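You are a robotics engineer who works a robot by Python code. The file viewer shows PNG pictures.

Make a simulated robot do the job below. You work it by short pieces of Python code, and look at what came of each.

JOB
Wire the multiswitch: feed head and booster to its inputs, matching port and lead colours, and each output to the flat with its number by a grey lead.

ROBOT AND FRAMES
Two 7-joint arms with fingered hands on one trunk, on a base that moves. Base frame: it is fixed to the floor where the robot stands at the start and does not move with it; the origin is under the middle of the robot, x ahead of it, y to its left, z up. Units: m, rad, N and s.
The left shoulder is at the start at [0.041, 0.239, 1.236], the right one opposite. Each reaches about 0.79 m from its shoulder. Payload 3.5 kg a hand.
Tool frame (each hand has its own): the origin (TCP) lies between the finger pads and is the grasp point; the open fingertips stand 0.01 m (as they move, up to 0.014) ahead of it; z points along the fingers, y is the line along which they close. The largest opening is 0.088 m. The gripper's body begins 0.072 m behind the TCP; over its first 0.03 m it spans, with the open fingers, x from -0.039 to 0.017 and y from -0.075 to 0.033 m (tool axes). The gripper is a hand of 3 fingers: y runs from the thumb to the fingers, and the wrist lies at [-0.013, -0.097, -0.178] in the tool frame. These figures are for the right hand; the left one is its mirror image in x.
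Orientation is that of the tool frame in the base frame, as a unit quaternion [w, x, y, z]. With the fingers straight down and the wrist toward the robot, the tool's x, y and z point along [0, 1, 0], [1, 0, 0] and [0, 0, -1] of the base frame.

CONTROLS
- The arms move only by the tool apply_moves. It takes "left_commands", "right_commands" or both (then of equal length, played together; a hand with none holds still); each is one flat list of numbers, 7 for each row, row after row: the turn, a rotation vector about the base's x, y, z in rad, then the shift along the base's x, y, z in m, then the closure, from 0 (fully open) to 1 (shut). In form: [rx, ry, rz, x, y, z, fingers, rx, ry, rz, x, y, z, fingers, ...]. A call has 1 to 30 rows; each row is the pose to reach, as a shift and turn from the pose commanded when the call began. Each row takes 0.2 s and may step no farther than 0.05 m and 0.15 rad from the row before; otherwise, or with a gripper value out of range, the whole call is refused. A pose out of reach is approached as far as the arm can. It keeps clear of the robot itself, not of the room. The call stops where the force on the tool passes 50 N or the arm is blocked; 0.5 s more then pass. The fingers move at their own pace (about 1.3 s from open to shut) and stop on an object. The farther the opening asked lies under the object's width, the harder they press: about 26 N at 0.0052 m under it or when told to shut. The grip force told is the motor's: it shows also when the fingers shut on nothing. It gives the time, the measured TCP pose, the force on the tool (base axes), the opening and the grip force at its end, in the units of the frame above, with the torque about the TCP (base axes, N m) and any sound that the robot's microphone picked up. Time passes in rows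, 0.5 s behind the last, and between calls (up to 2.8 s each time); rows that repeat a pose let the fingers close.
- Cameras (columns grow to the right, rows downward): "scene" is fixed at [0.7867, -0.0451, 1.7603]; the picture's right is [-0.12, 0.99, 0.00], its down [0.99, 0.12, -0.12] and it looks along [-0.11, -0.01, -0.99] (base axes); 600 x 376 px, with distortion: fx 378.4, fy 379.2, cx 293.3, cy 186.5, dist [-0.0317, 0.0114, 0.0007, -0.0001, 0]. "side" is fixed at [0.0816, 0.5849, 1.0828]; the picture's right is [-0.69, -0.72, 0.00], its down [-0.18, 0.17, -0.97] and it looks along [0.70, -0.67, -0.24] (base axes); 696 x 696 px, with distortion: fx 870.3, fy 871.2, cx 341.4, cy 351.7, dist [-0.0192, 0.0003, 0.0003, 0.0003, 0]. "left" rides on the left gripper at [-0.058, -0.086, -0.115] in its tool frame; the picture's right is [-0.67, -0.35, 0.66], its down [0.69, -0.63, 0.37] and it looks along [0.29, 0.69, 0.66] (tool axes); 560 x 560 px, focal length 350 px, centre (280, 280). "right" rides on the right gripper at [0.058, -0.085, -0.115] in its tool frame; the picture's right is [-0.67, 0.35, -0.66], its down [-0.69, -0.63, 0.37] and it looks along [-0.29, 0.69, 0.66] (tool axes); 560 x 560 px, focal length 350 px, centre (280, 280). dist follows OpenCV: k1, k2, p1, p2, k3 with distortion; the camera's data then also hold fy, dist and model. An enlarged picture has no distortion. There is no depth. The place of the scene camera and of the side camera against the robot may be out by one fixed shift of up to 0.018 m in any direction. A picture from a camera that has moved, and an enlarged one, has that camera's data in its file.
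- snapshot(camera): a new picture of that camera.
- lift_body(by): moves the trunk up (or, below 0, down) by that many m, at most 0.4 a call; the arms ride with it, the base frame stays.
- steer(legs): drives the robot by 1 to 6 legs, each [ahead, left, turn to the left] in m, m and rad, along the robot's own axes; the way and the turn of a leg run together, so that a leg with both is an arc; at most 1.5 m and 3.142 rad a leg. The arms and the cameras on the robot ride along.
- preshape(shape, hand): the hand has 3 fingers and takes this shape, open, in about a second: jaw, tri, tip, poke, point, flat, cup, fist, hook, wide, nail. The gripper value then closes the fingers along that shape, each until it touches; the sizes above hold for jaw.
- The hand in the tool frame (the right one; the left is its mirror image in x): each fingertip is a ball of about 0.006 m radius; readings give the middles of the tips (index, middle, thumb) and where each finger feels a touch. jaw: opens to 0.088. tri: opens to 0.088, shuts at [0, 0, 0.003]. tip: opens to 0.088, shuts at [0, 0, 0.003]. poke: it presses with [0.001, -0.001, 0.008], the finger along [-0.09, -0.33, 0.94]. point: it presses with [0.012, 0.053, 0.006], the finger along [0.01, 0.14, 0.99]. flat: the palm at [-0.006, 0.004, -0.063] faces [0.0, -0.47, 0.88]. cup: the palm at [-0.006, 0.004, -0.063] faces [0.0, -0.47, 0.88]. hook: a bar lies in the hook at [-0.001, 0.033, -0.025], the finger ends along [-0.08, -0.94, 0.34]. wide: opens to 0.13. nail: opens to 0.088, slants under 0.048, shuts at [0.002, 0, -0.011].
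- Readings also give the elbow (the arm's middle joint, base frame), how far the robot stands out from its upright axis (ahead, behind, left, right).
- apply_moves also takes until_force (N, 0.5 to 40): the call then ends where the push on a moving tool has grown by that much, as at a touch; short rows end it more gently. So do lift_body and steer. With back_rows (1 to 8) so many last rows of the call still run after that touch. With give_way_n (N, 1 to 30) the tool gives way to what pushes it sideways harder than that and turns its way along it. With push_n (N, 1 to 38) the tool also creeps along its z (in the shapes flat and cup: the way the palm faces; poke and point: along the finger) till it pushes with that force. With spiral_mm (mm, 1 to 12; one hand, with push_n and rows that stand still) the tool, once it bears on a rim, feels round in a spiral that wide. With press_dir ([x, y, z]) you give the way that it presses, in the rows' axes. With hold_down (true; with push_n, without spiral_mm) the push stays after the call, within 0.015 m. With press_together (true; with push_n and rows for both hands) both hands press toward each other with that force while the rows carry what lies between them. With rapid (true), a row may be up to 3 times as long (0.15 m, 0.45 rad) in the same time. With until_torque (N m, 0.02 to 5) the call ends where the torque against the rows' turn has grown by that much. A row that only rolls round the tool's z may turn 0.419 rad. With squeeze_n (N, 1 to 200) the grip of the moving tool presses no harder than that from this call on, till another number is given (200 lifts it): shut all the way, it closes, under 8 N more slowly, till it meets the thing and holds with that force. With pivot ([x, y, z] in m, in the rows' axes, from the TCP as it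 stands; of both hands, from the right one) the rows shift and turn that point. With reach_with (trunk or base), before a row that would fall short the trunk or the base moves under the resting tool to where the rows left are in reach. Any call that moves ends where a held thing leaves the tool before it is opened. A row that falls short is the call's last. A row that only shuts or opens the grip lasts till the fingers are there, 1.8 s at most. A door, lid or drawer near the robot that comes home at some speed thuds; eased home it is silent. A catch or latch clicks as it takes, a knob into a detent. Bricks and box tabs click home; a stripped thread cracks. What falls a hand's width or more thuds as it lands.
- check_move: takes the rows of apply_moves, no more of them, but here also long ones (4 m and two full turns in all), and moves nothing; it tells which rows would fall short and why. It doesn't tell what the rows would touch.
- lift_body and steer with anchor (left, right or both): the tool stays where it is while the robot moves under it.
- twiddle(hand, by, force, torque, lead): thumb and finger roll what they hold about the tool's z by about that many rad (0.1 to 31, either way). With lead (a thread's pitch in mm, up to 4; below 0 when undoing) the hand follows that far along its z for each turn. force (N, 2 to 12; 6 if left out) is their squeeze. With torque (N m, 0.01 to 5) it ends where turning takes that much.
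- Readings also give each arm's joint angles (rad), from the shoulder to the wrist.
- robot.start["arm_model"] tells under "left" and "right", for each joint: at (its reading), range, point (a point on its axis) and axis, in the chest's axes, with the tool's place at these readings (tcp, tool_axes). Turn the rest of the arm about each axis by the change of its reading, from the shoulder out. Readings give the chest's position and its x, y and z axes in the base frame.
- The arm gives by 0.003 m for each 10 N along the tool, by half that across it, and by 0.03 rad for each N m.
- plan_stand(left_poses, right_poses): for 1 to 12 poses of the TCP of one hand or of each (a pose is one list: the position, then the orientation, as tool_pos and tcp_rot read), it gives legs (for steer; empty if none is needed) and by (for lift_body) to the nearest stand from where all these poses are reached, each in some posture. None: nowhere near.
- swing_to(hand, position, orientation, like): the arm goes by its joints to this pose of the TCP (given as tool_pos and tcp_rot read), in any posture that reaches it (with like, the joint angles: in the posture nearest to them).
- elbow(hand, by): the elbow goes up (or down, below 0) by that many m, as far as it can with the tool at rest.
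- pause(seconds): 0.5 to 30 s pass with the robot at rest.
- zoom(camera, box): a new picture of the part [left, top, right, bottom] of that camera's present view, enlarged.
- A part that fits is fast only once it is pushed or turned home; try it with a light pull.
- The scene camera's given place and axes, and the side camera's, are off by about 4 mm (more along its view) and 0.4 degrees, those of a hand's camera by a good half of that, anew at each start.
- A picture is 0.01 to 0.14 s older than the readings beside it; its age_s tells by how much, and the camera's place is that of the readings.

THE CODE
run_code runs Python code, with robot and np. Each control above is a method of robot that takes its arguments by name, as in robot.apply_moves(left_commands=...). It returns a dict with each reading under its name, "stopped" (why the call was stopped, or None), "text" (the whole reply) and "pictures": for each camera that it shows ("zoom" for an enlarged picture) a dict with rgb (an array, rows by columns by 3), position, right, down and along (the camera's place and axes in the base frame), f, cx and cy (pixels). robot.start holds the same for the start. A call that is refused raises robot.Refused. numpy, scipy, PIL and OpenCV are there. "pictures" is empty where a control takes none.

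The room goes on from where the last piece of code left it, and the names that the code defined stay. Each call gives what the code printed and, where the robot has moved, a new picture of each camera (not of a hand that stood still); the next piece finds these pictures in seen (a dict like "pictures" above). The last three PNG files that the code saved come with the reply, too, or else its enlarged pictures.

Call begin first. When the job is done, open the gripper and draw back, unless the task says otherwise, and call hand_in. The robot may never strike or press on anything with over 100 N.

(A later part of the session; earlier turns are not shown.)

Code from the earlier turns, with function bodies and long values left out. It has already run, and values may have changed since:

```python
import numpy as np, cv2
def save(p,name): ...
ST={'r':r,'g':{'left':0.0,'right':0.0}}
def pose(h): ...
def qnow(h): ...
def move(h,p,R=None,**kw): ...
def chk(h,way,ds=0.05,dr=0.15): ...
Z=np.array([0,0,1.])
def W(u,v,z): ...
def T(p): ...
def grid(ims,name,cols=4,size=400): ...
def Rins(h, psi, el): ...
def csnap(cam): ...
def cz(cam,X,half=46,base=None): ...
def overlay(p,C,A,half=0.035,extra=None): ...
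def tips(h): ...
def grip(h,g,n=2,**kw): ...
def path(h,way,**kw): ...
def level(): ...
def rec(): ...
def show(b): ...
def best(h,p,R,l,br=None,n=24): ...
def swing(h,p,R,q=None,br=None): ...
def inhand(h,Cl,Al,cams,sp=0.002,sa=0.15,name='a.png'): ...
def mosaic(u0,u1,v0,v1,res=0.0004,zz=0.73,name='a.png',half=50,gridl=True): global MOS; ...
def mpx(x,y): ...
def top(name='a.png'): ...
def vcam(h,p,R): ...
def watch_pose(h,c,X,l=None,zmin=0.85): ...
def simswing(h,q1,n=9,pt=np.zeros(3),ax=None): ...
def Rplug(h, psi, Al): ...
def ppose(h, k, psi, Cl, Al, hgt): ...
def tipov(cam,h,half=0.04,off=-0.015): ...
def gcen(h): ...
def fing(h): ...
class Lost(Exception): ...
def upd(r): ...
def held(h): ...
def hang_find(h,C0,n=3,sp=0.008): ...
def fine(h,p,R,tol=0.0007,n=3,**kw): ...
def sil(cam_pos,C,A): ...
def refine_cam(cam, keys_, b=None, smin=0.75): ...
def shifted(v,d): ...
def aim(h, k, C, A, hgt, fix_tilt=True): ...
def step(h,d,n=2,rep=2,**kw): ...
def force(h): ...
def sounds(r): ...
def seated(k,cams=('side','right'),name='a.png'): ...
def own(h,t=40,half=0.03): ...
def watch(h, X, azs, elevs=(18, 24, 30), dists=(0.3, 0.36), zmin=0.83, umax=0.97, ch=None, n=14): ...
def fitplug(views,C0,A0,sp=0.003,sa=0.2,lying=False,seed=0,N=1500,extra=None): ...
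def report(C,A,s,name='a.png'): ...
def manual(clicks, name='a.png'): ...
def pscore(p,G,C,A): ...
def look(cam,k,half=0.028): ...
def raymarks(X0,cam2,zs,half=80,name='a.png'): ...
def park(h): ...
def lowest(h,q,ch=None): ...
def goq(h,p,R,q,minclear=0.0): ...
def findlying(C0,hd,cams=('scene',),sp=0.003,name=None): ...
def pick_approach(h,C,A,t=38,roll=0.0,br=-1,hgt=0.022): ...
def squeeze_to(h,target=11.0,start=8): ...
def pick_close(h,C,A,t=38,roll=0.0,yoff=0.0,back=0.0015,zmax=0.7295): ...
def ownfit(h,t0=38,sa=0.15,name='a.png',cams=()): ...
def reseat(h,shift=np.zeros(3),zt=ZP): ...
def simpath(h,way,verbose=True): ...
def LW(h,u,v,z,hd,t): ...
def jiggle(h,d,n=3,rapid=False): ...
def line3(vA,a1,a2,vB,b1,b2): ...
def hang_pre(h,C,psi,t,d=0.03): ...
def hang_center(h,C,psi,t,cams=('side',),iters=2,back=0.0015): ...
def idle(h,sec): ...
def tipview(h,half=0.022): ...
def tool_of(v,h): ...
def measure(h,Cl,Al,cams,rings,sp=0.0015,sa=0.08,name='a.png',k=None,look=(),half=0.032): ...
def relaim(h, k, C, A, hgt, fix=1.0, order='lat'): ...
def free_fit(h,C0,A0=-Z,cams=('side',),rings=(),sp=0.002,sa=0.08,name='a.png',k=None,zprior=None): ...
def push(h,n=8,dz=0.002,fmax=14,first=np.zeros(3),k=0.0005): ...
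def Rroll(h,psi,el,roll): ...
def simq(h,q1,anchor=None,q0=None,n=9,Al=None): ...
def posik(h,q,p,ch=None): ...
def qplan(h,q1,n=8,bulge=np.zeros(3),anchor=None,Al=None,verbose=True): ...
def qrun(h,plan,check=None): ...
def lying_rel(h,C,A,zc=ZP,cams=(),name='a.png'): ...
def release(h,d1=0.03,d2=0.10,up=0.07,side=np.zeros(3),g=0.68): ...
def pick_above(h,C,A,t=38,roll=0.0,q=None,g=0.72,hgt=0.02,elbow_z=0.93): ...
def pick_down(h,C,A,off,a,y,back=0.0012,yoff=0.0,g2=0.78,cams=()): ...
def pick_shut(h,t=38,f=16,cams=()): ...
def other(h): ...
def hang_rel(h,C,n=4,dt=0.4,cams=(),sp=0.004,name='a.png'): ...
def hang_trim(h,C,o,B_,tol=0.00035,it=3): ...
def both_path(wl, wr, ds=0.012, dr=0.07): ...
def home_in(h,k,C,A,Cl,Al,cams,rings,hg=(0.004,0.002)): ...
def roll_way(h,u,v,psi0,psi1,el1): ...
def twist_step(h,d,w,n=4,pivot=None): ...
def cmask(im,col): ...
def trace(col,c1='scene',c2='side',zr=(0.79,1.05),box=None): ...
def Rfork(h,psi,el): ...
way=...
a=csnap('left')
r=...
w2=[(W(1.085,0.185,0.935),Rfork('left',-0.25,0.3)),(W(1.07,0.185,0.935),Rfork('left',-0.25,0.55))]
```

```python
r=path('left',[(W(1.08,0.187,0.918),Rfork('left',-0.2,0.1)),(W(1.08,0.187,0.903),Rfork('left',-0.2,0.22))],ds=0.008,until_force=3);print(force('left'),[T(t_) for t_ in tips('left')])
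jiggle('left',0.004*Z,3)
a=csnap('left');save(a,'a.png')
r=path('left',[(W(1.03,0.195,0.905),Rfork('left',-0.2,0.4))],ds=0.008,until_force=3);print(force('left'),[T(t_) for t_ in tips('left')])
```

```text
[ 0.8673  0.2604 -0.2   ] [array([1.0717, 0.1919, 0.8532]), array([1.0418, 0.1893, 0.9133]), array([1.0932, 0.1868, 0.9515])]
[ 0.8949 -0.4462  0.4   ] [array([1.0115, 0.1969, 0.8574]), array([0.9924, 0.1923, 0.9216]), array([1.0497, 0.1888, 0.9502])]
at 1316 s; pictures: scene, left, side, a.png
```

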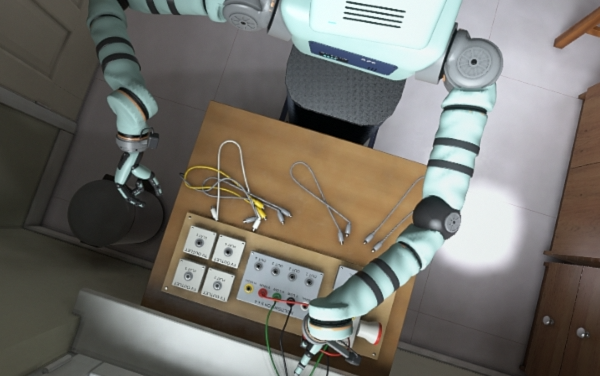

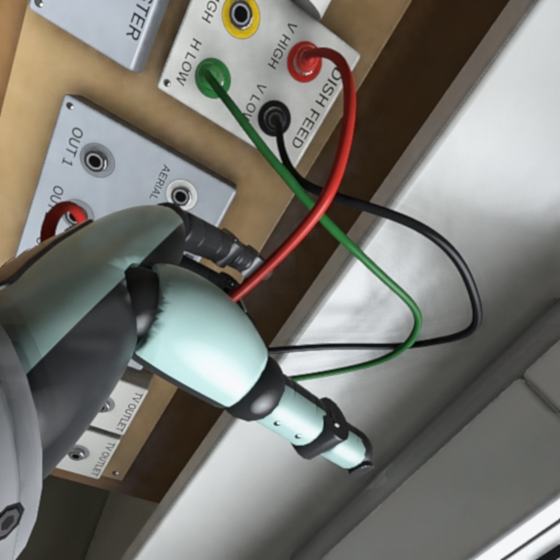

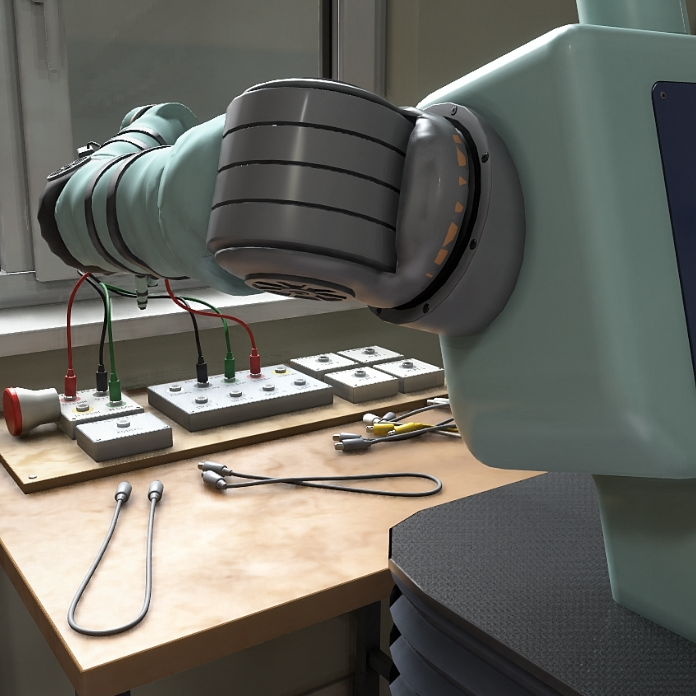

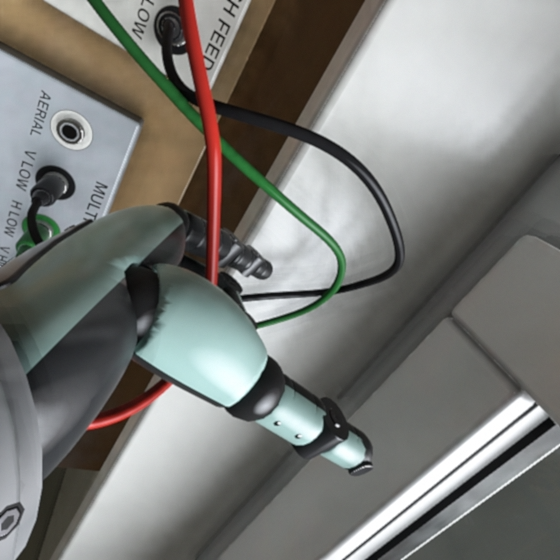

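```python
v=cz('scene',W(0.98,0.19,0.86),80);save(v,'a.png')
v=cz('side',W(0.98,0.19,0.86),110);save(v,'b.png')
p,R=pose('left');v=cz('left',p+R@np.array([0,0.02,-0.03]),70);save(v,'c.png');print(ST['r'].get('left_touch'),ST['r']['left_fingertips'])
```

```text
None [[0.0002, 0.05, 0.0013], [0.0085, -0.0023, -0.04], [0.0007, -0.0507, 0.0013]]
at 1316 s; pictures: a.png, b.png, c.png
```

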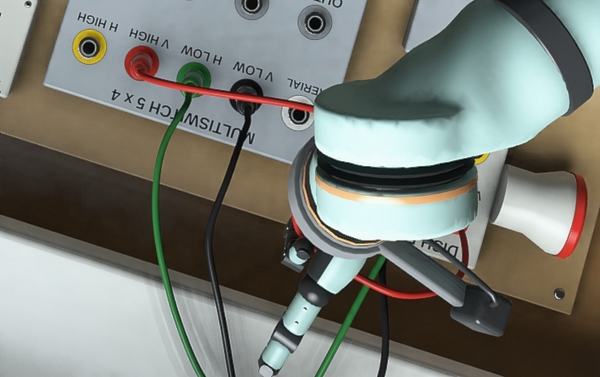

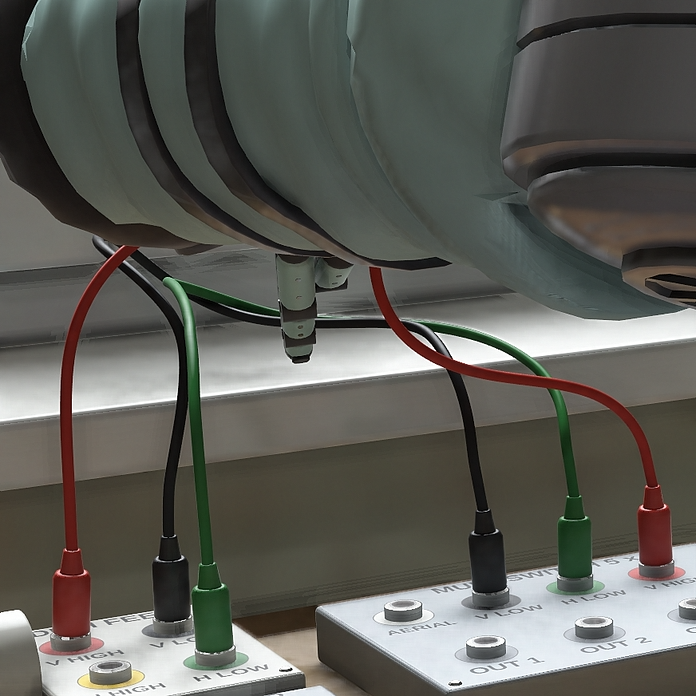

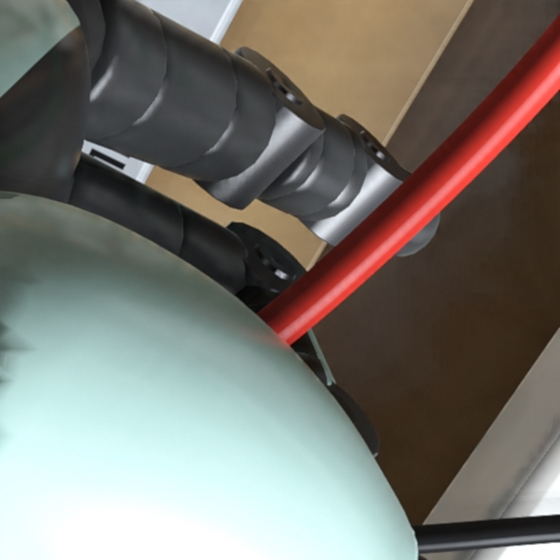

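```python
r=path('left',[(W(1.06,0.19,0.925),Rfork('left',-0.2,0.2)),(W(1.10,0.185,0.925),Rfork('left',-0.2,0.1))],ds=0.01,until_force=3);print(force('left'))
r=upd(robot.preshape(shape='jaw',hand='left'));ST['g']['left']=0.0;print(force('left'),r['left_fingertips'])
r=path('left',[(W(1.09,0.187,0.903),Rfork('left',-0.2,0.2))],ds=0.008,until_force=3)
a=csnap('left');save(a,'a.png')
r=path('left',[(W(1.035,0.195,0.90),Rfork('left',-0.2,0.4))],ds=0.008,until_force=3);print(force('left'),[T(t_) for t_ in tips('left')])
```

```text
[ 0.3311 -0.1427 -0.3   ]
[0.0084 0.5098 0.6   ] [[-0.0045, 0.0486, 0.0016], [0.0092, 0.0464, 0.0045], [0.0007, -0.0507, 0.0013]]
[-0.4918 -0.09   -0.1   ] [array([1.0195, 0.2012, 0.8557]), array([1.0177, 0.1881, 0.853 ]), array([1.0564, 0.1883, 0.9482])]
at 1326 s; pictures: scene, left, side, a.png
```

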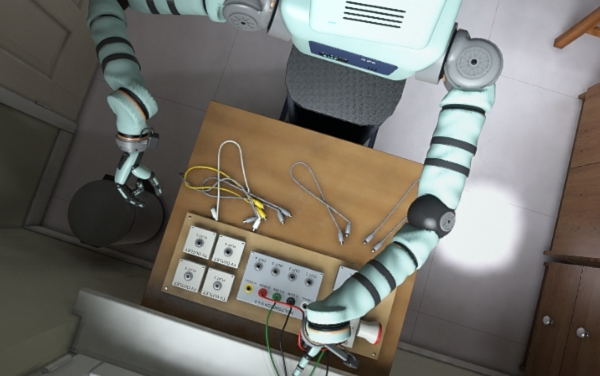

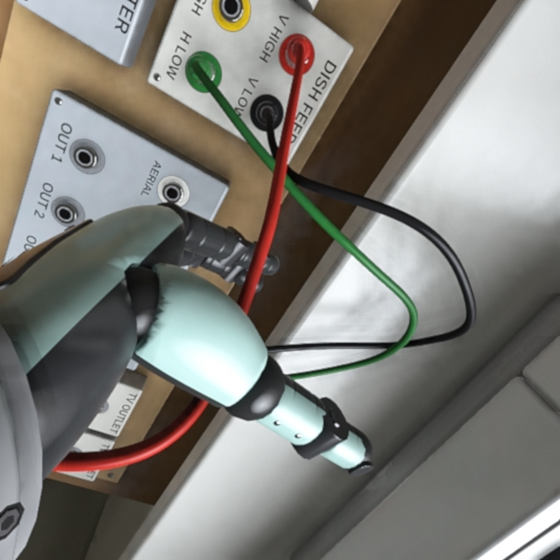

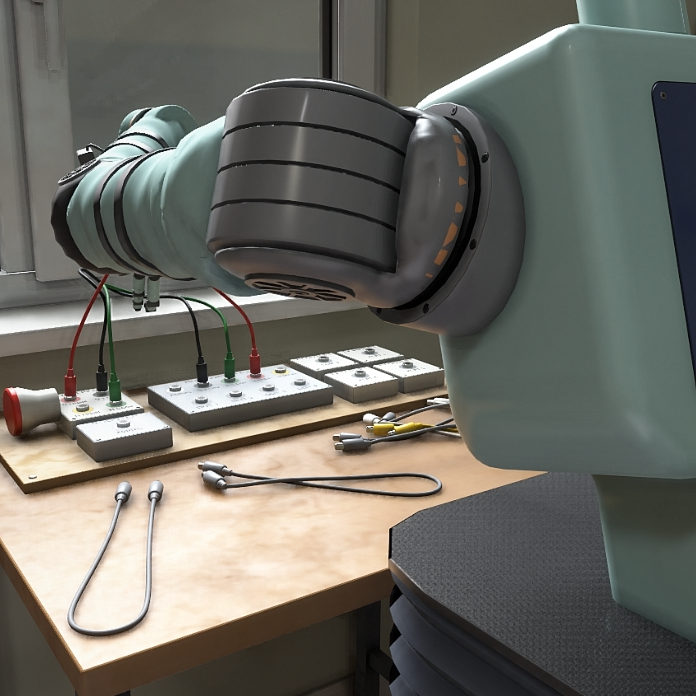

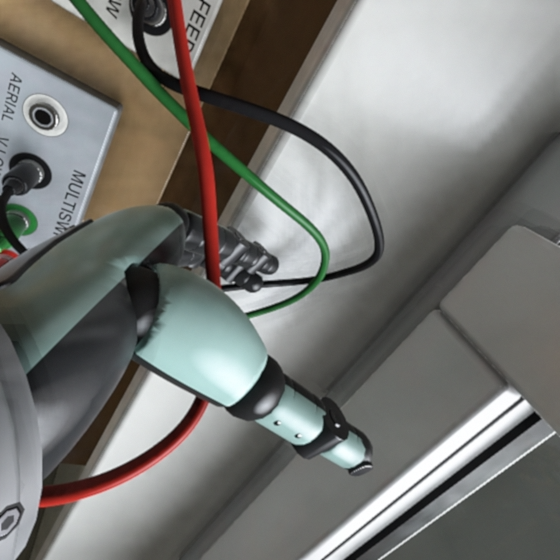

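```python
r=path('left',[(W(0.98,0.205,0.905),Rfork('left',-0.25,0.4)),(W(0.93,0.215,0.91),Rfork('left',-0.3,0.35))],ds=0.008,until_force=3);print(force('left'))
```

```text
[-0.4295  0.1247 -0.4   ]
at 1330 s; pictures: scene, left, side
```

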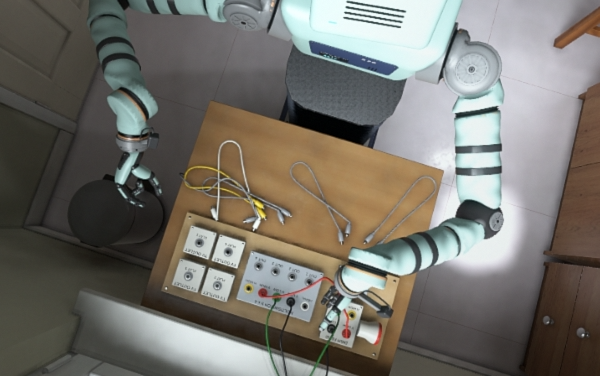

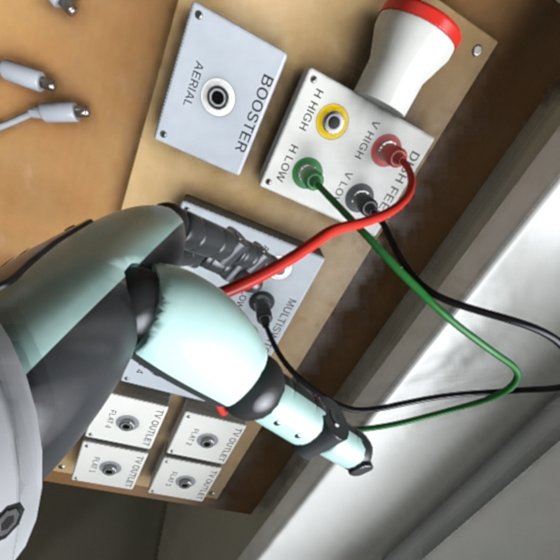

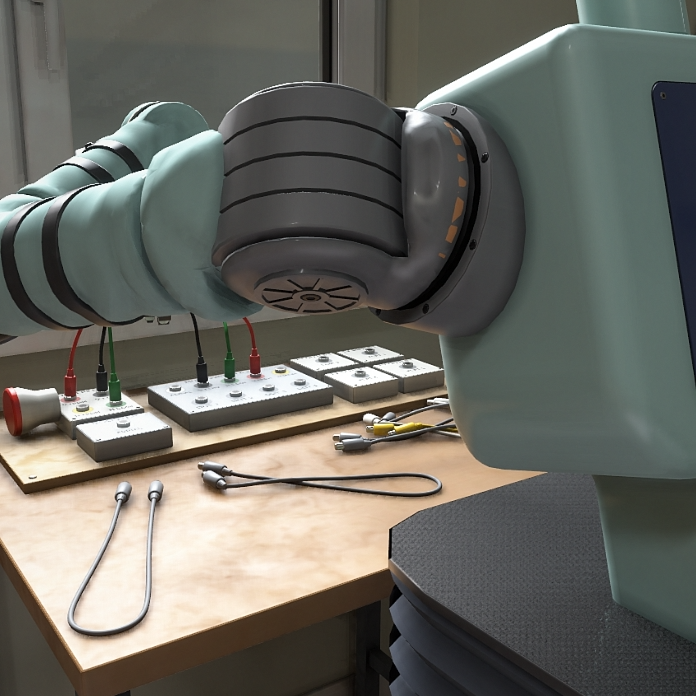

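```python
r=path('left',[(W(0.87,0.225,0.895),Rfork('left',-0.3,0.3)),(W(0.80,0.24,0.885),Rfork('left',-0.3,0.3))],ds=0.008,until_force=3);print(force('left'))
r=path('left',[(W(0.775,0.27,0.90),Rfork('left',-0.4,0.35))],ds=0.008,until_force=3)
r=upd(robot.elbow(hand='left',by=0.08))
P=trace('red');P=trace('red','scene','left')
for p_,el in (((1.12,0.19,0.86),-0.2),((1.12,0.19,0.87),0.0),((1.10,0.19,0.86),0.1)):
    print(p_,el,show(best('left',W(*p_),Rfork('left',-0.25,el),level(),br=-1,n=10)))
```

```text
[ 0.5458 -0.2051 -0.3   ]
[0.96  0.281 0.86 ] 37 u range [0.916 0.974]
[0.882 0.257 0.901] 14 u range [0.878 0.888]
[0.833 0.213 0.889] 2 u range [0.833 0.834]
[0.836 0.201 0.876] 10 u range [0.833 0.845]
[0.877 0.171 0.857] 2 u range [0.876 0.879]
[0.88  0.167 0.858] 9 u range [0.876 0.886]
[0.943 0.075 0.795] 11 u range [0.938 0.948]
[0.951 0.068 0.791] 5 u range [0.948 0.954]
[0.962 0.282 0.854] 33 u range [0.916 0.976]
[0.882 0.257 0.9  ] 16 u range [0.877 0.888]
[0.834 0.214 0.89 ] 3 u range [0.833 0.834]
[0.839 0.2   0.876] 2 u range [0.833 0.844]
[0.943 0.075 0.82 ] 7 u range [0.939 0.947]
[0.949 0.068 0.813] 2 u range [0.949 0.95 ]
(1.12, 0.19, 0.86) -0.2 none
(1.12, 0.19, 0.87) 0.0 none
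(1.1, 0.19, 0.86) 0.1 0.76 q=[ 1.76  0.31 -1.42  0.35  1.67 -0.71 -2.71] elbow=[0.66 0.3  1.01]
at 1340 s; pictures: scene, left, side
```

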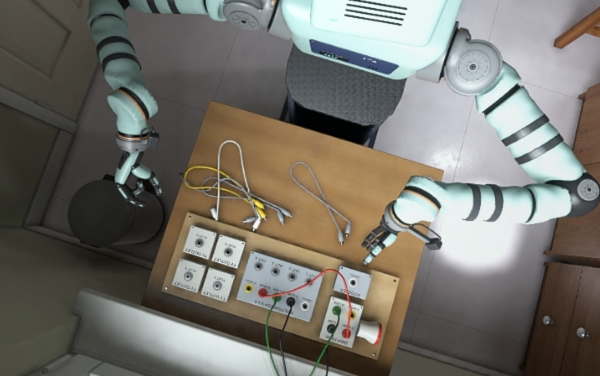

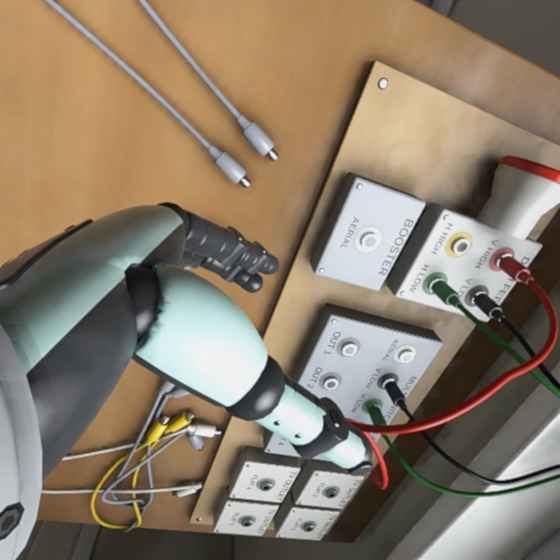

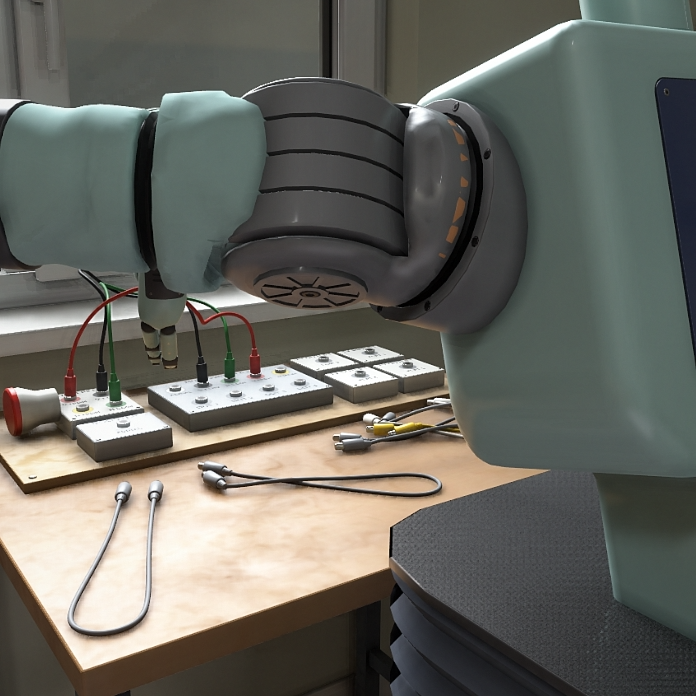

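```python
r=path('left',[(W(0.78,0.33,1.0),Rfork('left',-0.4,0.3))])
upd(robot.preshape(shape='tip',hand='left'));grip('left',0.62,4,squeeze_n=11)
p_,R_=W(0.80,0.38,0.99),Rins('left',-1.0,0.75);b_=best('left',p_,R_,level(),br=-1,n=16);goq('left',p_,R_,b_[1])
move('right',W(0.86,-0.30,0.98))
r=upd(robot.lift_body(by=float(-0.105-level())*0.95));print(level())
mosaic(0.52,0.83,-0.27,0.16,res=0.00035,name='a.png')
```

```text
-0.10010000000000008
at 1351 s; pictures: scene, right, left, side, a.png
```

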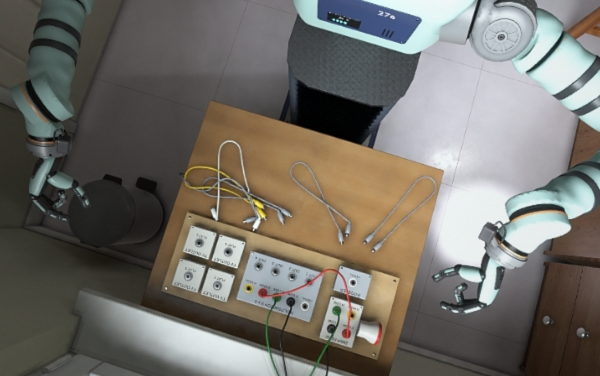

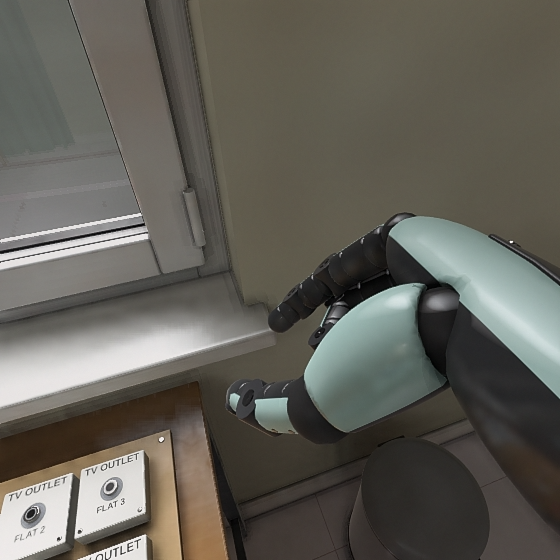

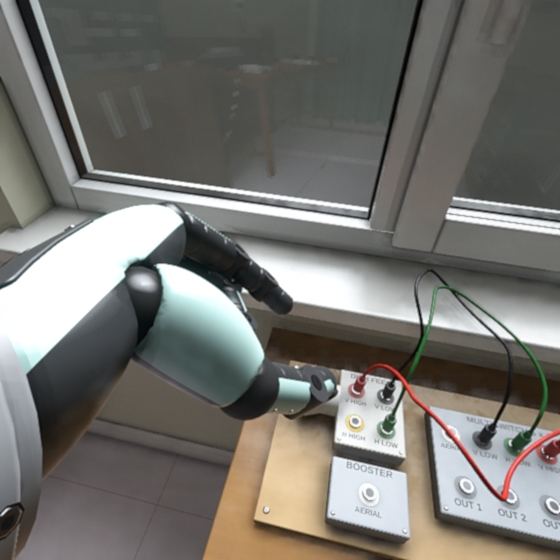

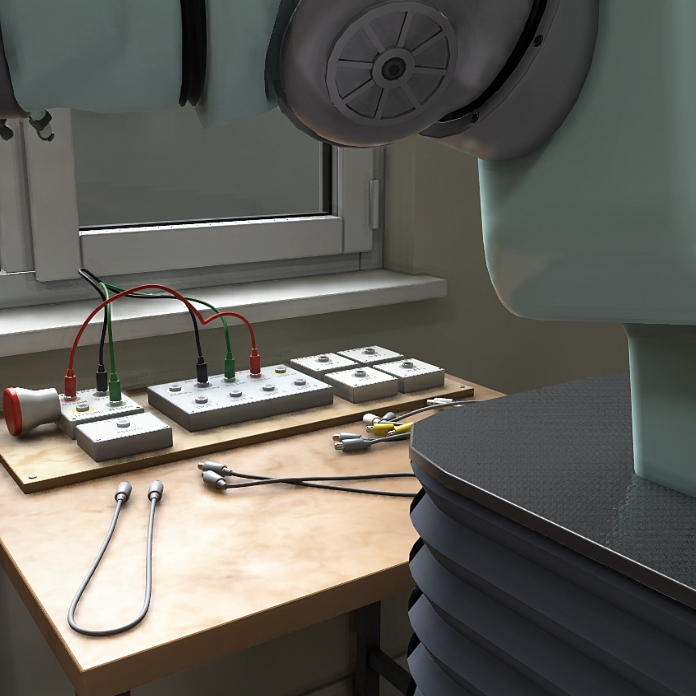

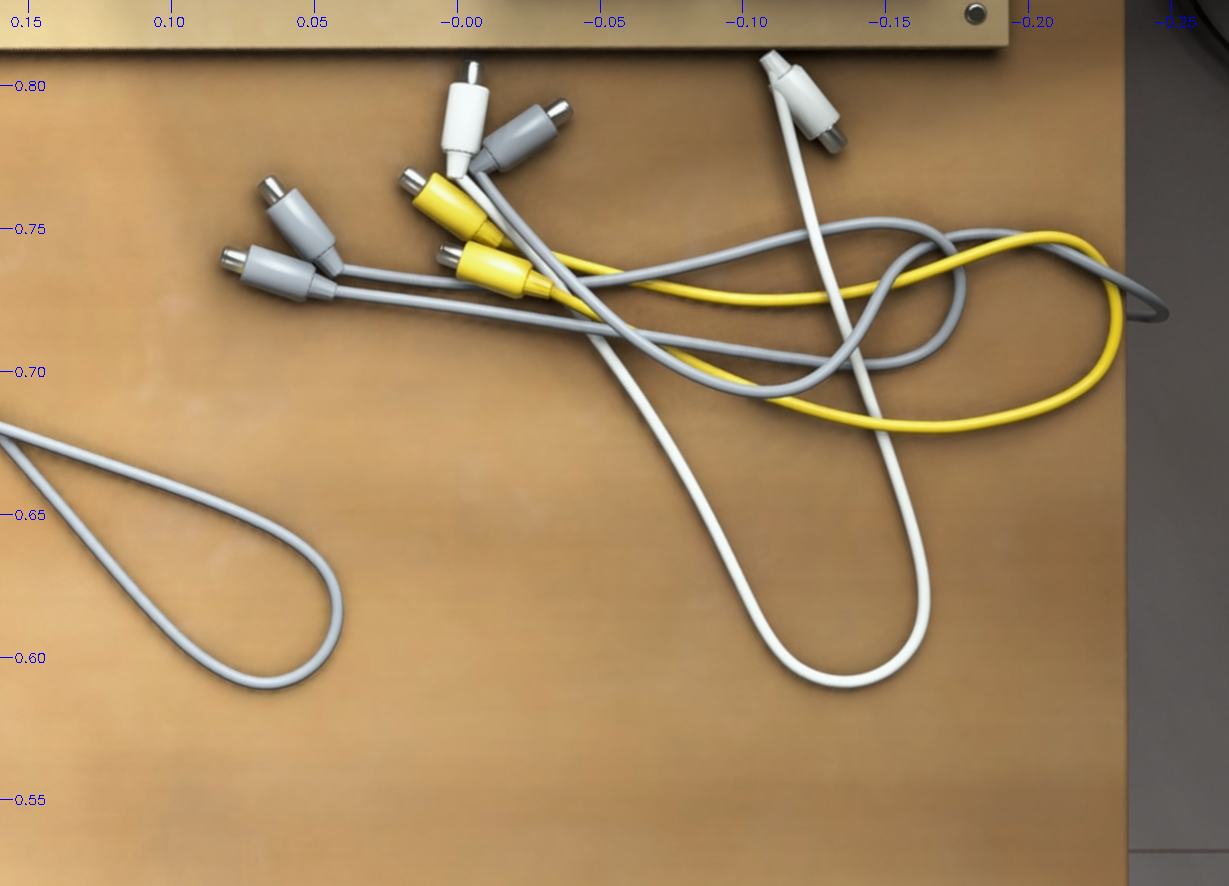

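```python
CG,AG,vw=findlying(mpx(520,135),-55,sp=0.002)
grid([overlay(v,CG,AG,0.05) for v in vw],'c.png',1,500)
C2,A2,off,a,y=pick_above('right',CG,AG,t=12,g=0.76)
```

```text
  lying [ 0.7822 -0.0223  0.7274] -56.3 [0.63]
0.00 q=[ 0.73  0.64 -0.74  1.75  0.83 -1.35  0.7 ] elbow=[ 0.5  -0.27  0.93]
  q [ 0.71  0.63 -0.76  1.72  0.79 -1.3   0.69] elbow [ 0.4926 -0.2667  0.9215] F [-0.1  0.1  0. ]
  plug [ 0.7802 -0.0221  0.7276] head -54.6 [0.49] | along -1.1, toward index -0.9, below 19.6 yaw err 1.7
at 1357 s; pictures: scene, right, side, c.png, a.png
```

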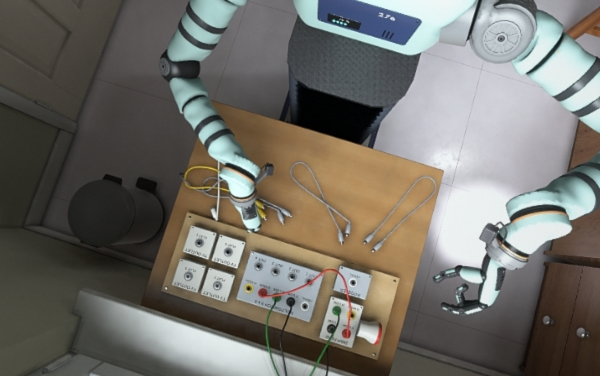

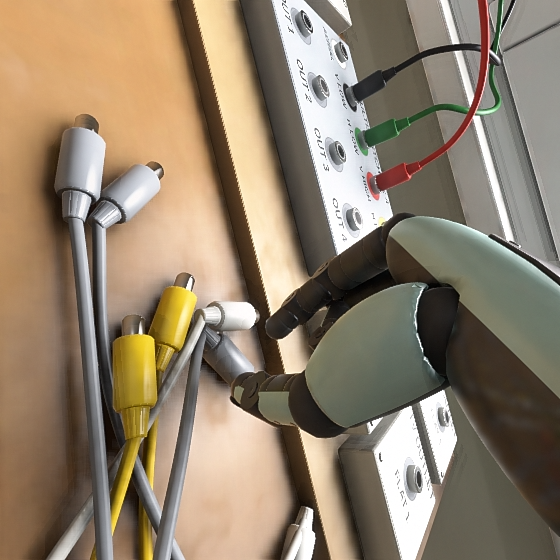

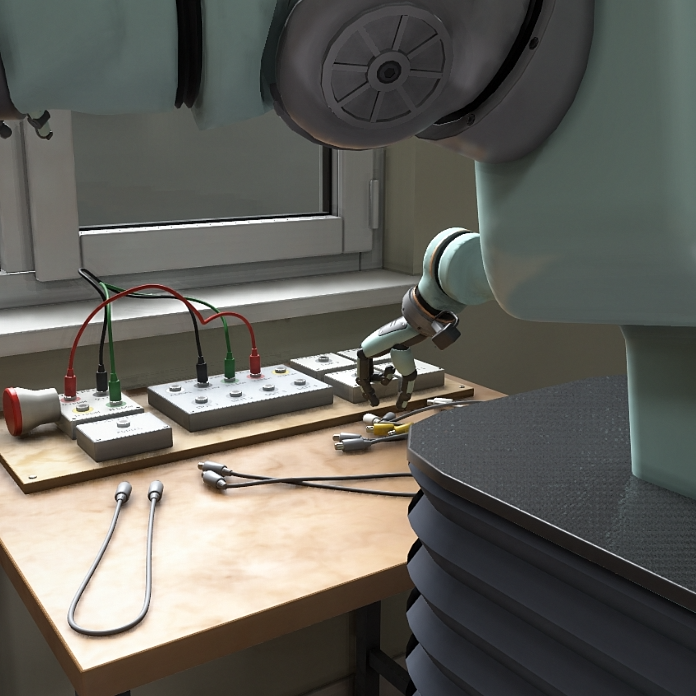

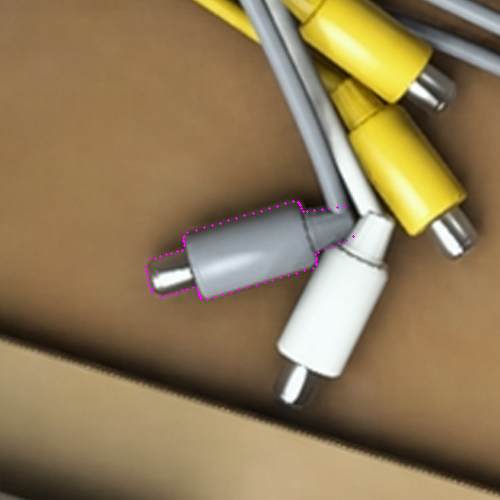

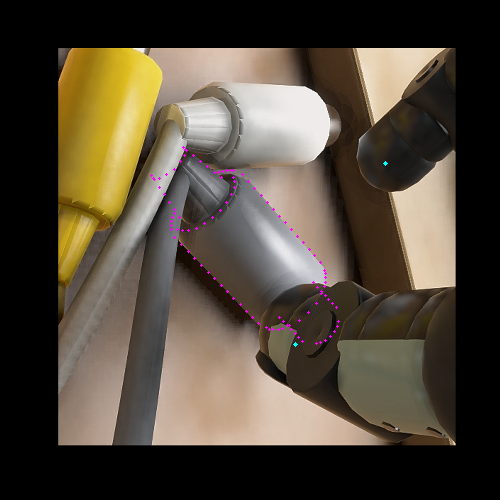

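```python
C2,A2,off,a,y=pick_down('right',C2,A2,off,a,y,back=-0.003,yoff=0.0015)
Cl,Al,C,A=pick_shut('right',t=12,f=16)
r=path('right',[LW('right',0.775,-0.015,0.775,-50,14),LW('right',0.75,0.05,0.80,-20,20),LW('right',0.72,0.12,0.81,10,25)],ds=0.01,dr=0.06);fing('right');held('right')
v=cz('scene',W(0.70,-0.08,0.73),110);save(v,'c.png')
```

```text
down: stopped in row 10 (right hand) None [-0.  -0.3  0. ]
  plug [ 0.7799 -0.0203  0.7274] head -51.0 [0.42] | along -3.6, toward index 2.1, below -1.1 yaw err 5.3
  t 1363.6 w 0.0099 f 7.6 tips [[0.0007, 0.0108, 0.0032], [0.0002, -0.0106, 0.0028]] touch [[-0.0007, 0.0075, 0.0029], None, [0.0021, -0.007, 0.0042]] F [-0.2, 0.47, 1.63]
  t 1365.6 w 0.0097 f 16.5 tips [[0.0007, 0.0108, 0.0032], [0.0005, -0.009, 0.0019]] touch [[0.0008, 0.0078, 0.0027], None, [0.0, -0.0061, 0.0023]] F [0.03, -0.2, 0.25]
  Cl [0.0023 0.0019 0.0013] Al [-0.9903 -0.0575  0.1267] tilt 7.3 axis [ 0.5025 -0.8607  0.0819] [0.55]
  rel. to GC: outward -1.4 mm, toward pin -2.5 mm
  t 1370.4 w 0.0098 f 15.9 tips [[0.0008, 0.0116, 0.003], [0.0014, -0.0091, 0.0009]] touch [[0.001, 0.0073, 0.0027], None, [-0.0003, -0.0065, 0.002]] F [-0.1, -0.4, 0.6]
at 1371 s; pictures: scene, right, side, b.png, a.png, c.png
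```

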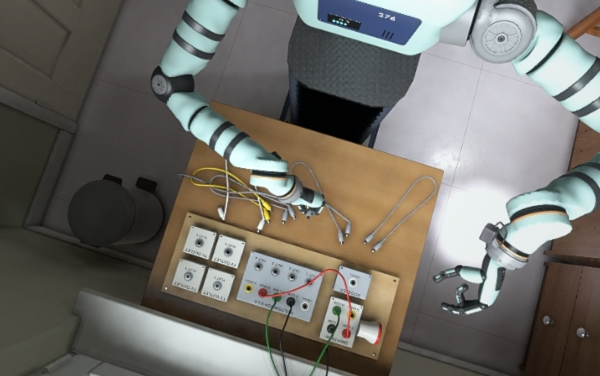

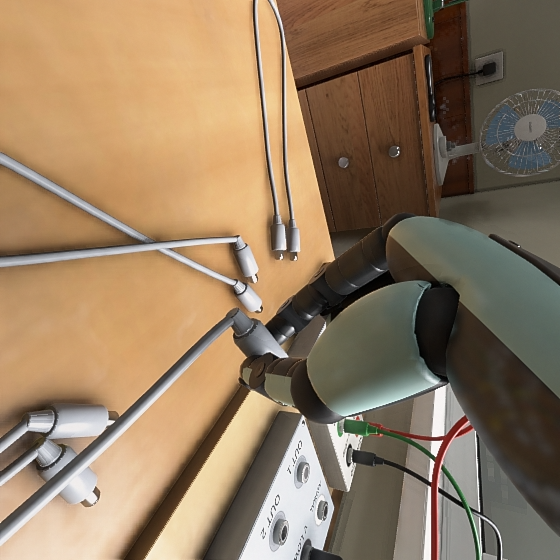

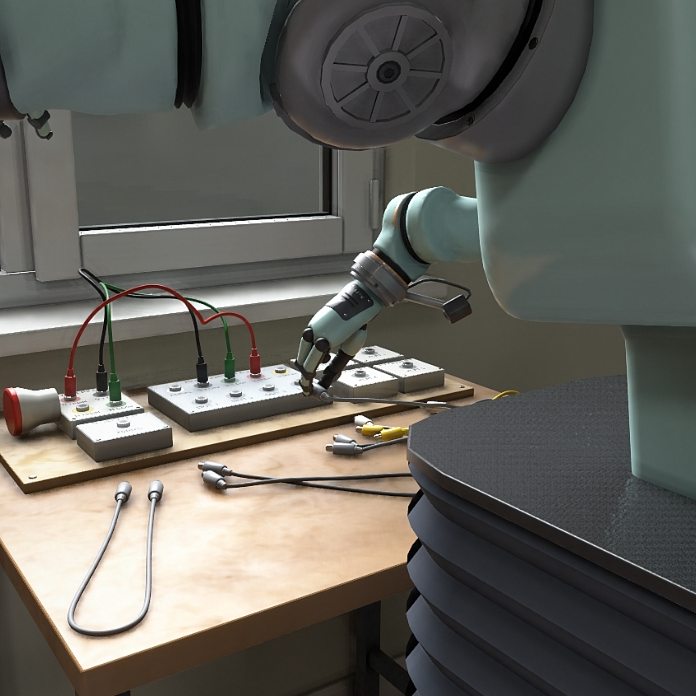

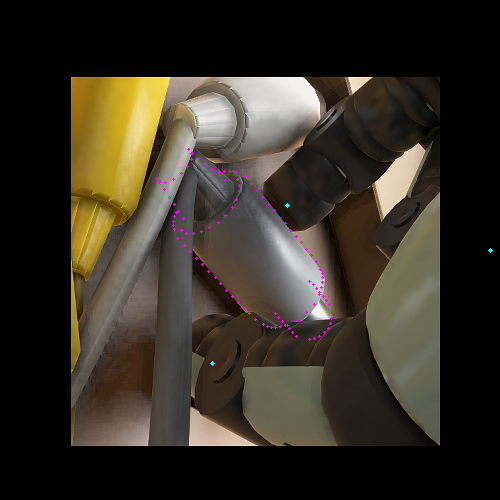

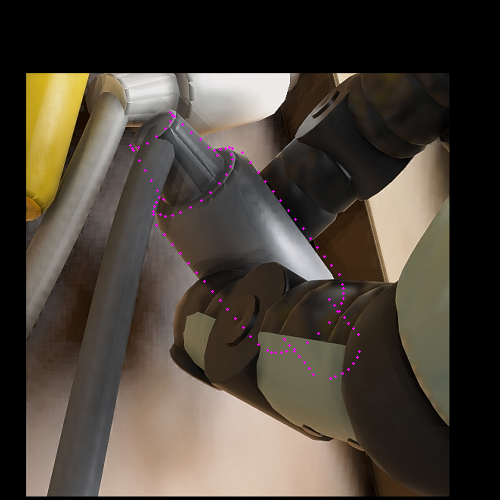

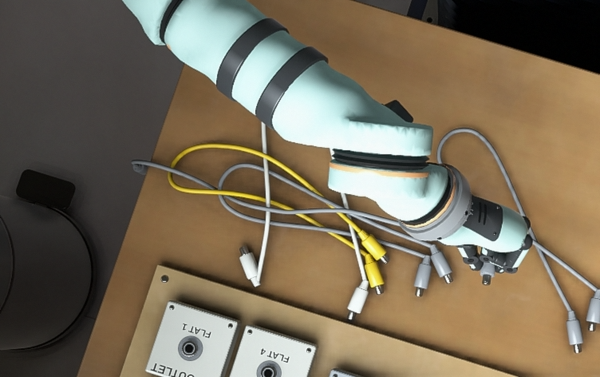

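```python
r=path('right',[LW('right',0.69,0.20,0.81,20,25),LW('right',0.66,0.28,0.80,25,25)],ds=0.008,dr=0.06,until_force=4);fing('right');held('right')
v=cz('scene',W(0.70,-0.05,0.73),110);save(v,'c.png')
```

```text
t 1378.2 w 0.009 f 16.0 tips [[0.001, 0.01, 0.0034], [0.0001, -0.0099, 0.0022]] touch [[0.0001, 0.0069, 0.0036], None, [0.0008, -0.0071, 0.0016]] F [-0.6, 0.2, -0.4]
at 1378 s; pictures: scene, right, side, c.png
```

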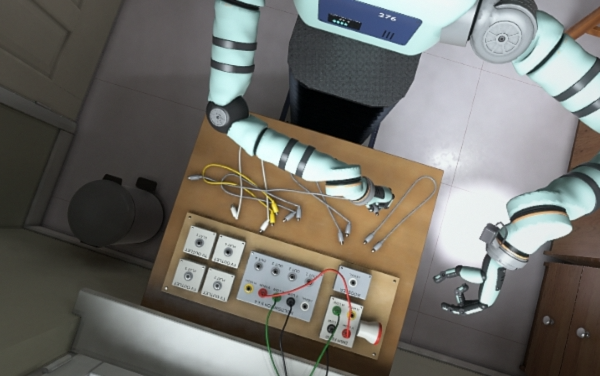

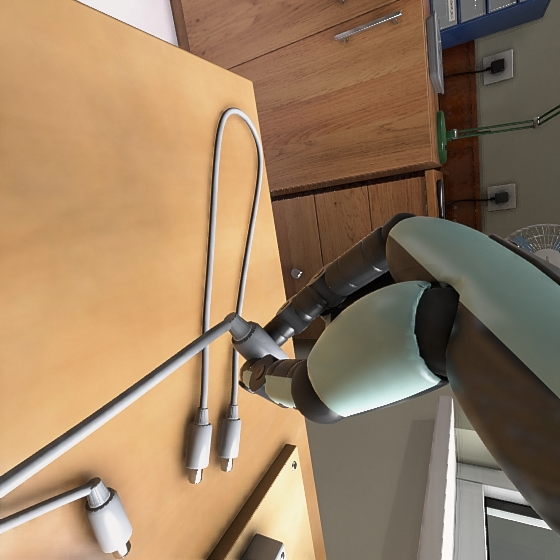

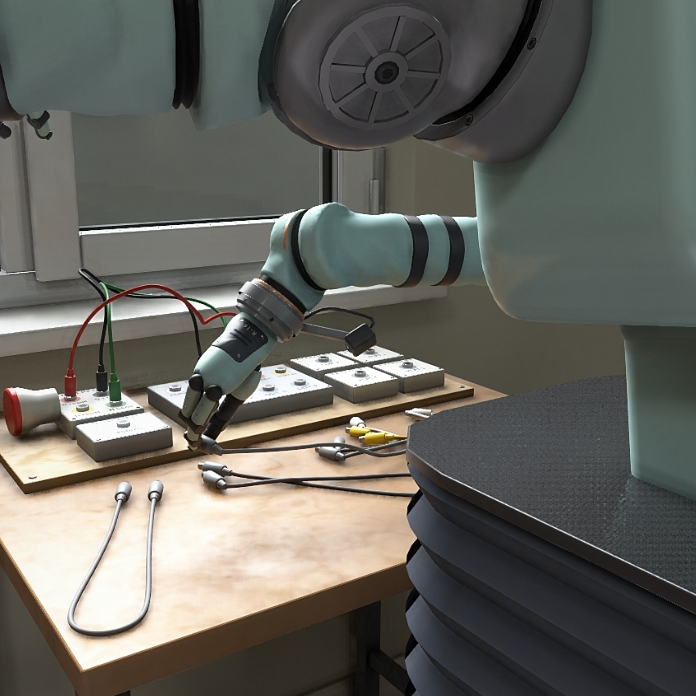

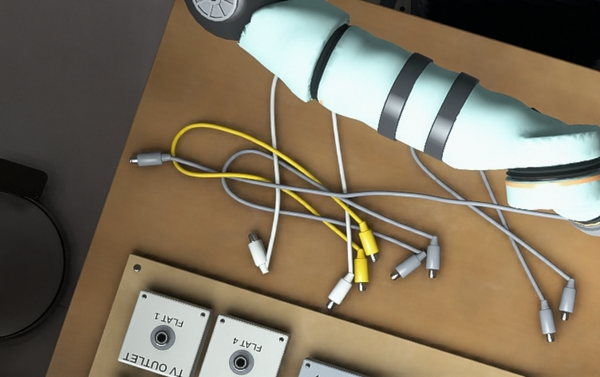

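```python
way=[LW('right',0.63,0.31,0.86,30,30),LW('right',0.61,0.31,0.97,30,45),LW('right',0.61,0.27,1.06,30,60)]
print(chk('right',way)['text'][:200])
r=path('right',way,ds=0.008,dr=0.06,until_force=4);fing('right');held('right')
v=cz('scene',W(0.68,-0.0,0.73),110);save(v,'c.png')
```

```text
every row is in reach
right fingertips at the last pose, as now bent (base frame): [[0.647, 0.166, 1.055], [0.611, 0.14, 1.089], [0.653, 0.147, 1.057]]
  t 1391.4 w 0.0088 f 16.2 tips [[0.001, 0.01, 0.0034], [0.0009, -0.0096, 0.0015]] touch [[0.0003, 0.0072, 0.0027], None, [0.0016, -0.0061, 0.0012]] F [-0.3, -0.4, -0.2]
at 1392 s; pictures: scene, right, side, c.png
```

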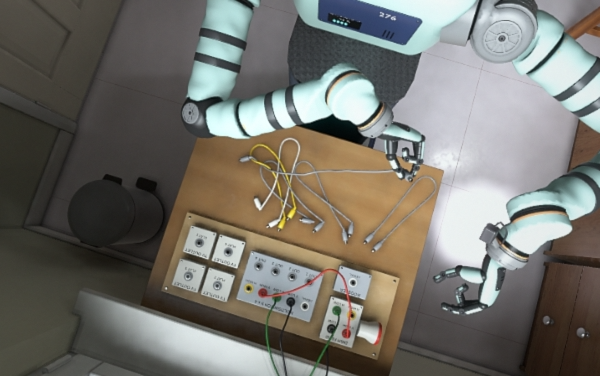

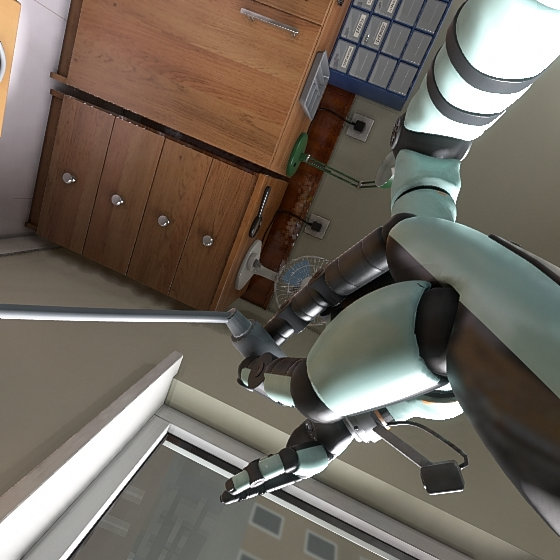

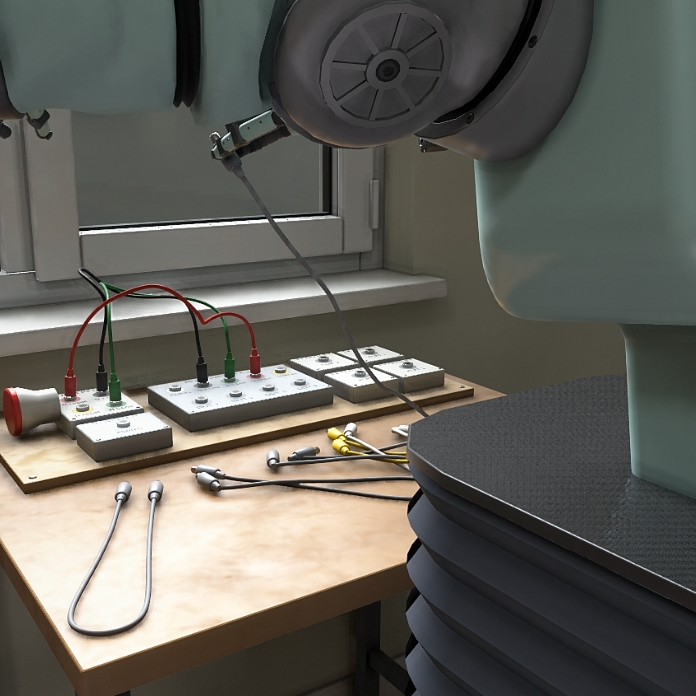

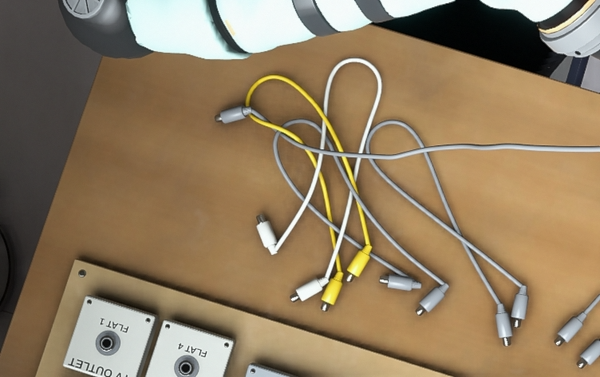

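```python
way=[LW('right',0.66,0.16,1.15,25,75),LW('right',0.68,0.05,1.22,15,85),LW('right',0.68,0.03,1.28,10,90)]
print(chk('right',way)['text'][:200])
r=path('right',way,ds=0.008,dr=0.06);fing('right');held('right');print(np.round(qnow('right'),2))
v=cz('scene',W(0.68,-0.0,0.73),110);save(v,'c.png')
```

```text
every row is in reach
right fingertips at the last pose, as now bent (base frame): [[0.677, -0.082, 1.278], [0.624, -0.094, 1.286], [0.676, -0.102, 1.278]]
  t 1404.4 w 0.0091 f 15.7 tips [[0.001, 0.01, 0.0034], [0.0009, -0.0096, 0.0015]] touch [[0.0007, 0.0075, 0.0034], None, [0.001, -0.0071, 0.0028]] F [-0.2, 0.7, -0.2]
[ 1.31  1.1  -0.29  2.45  1.29 -1.21 -0.28]
at 1405 s; pictures: scene, right, side, c.png
```

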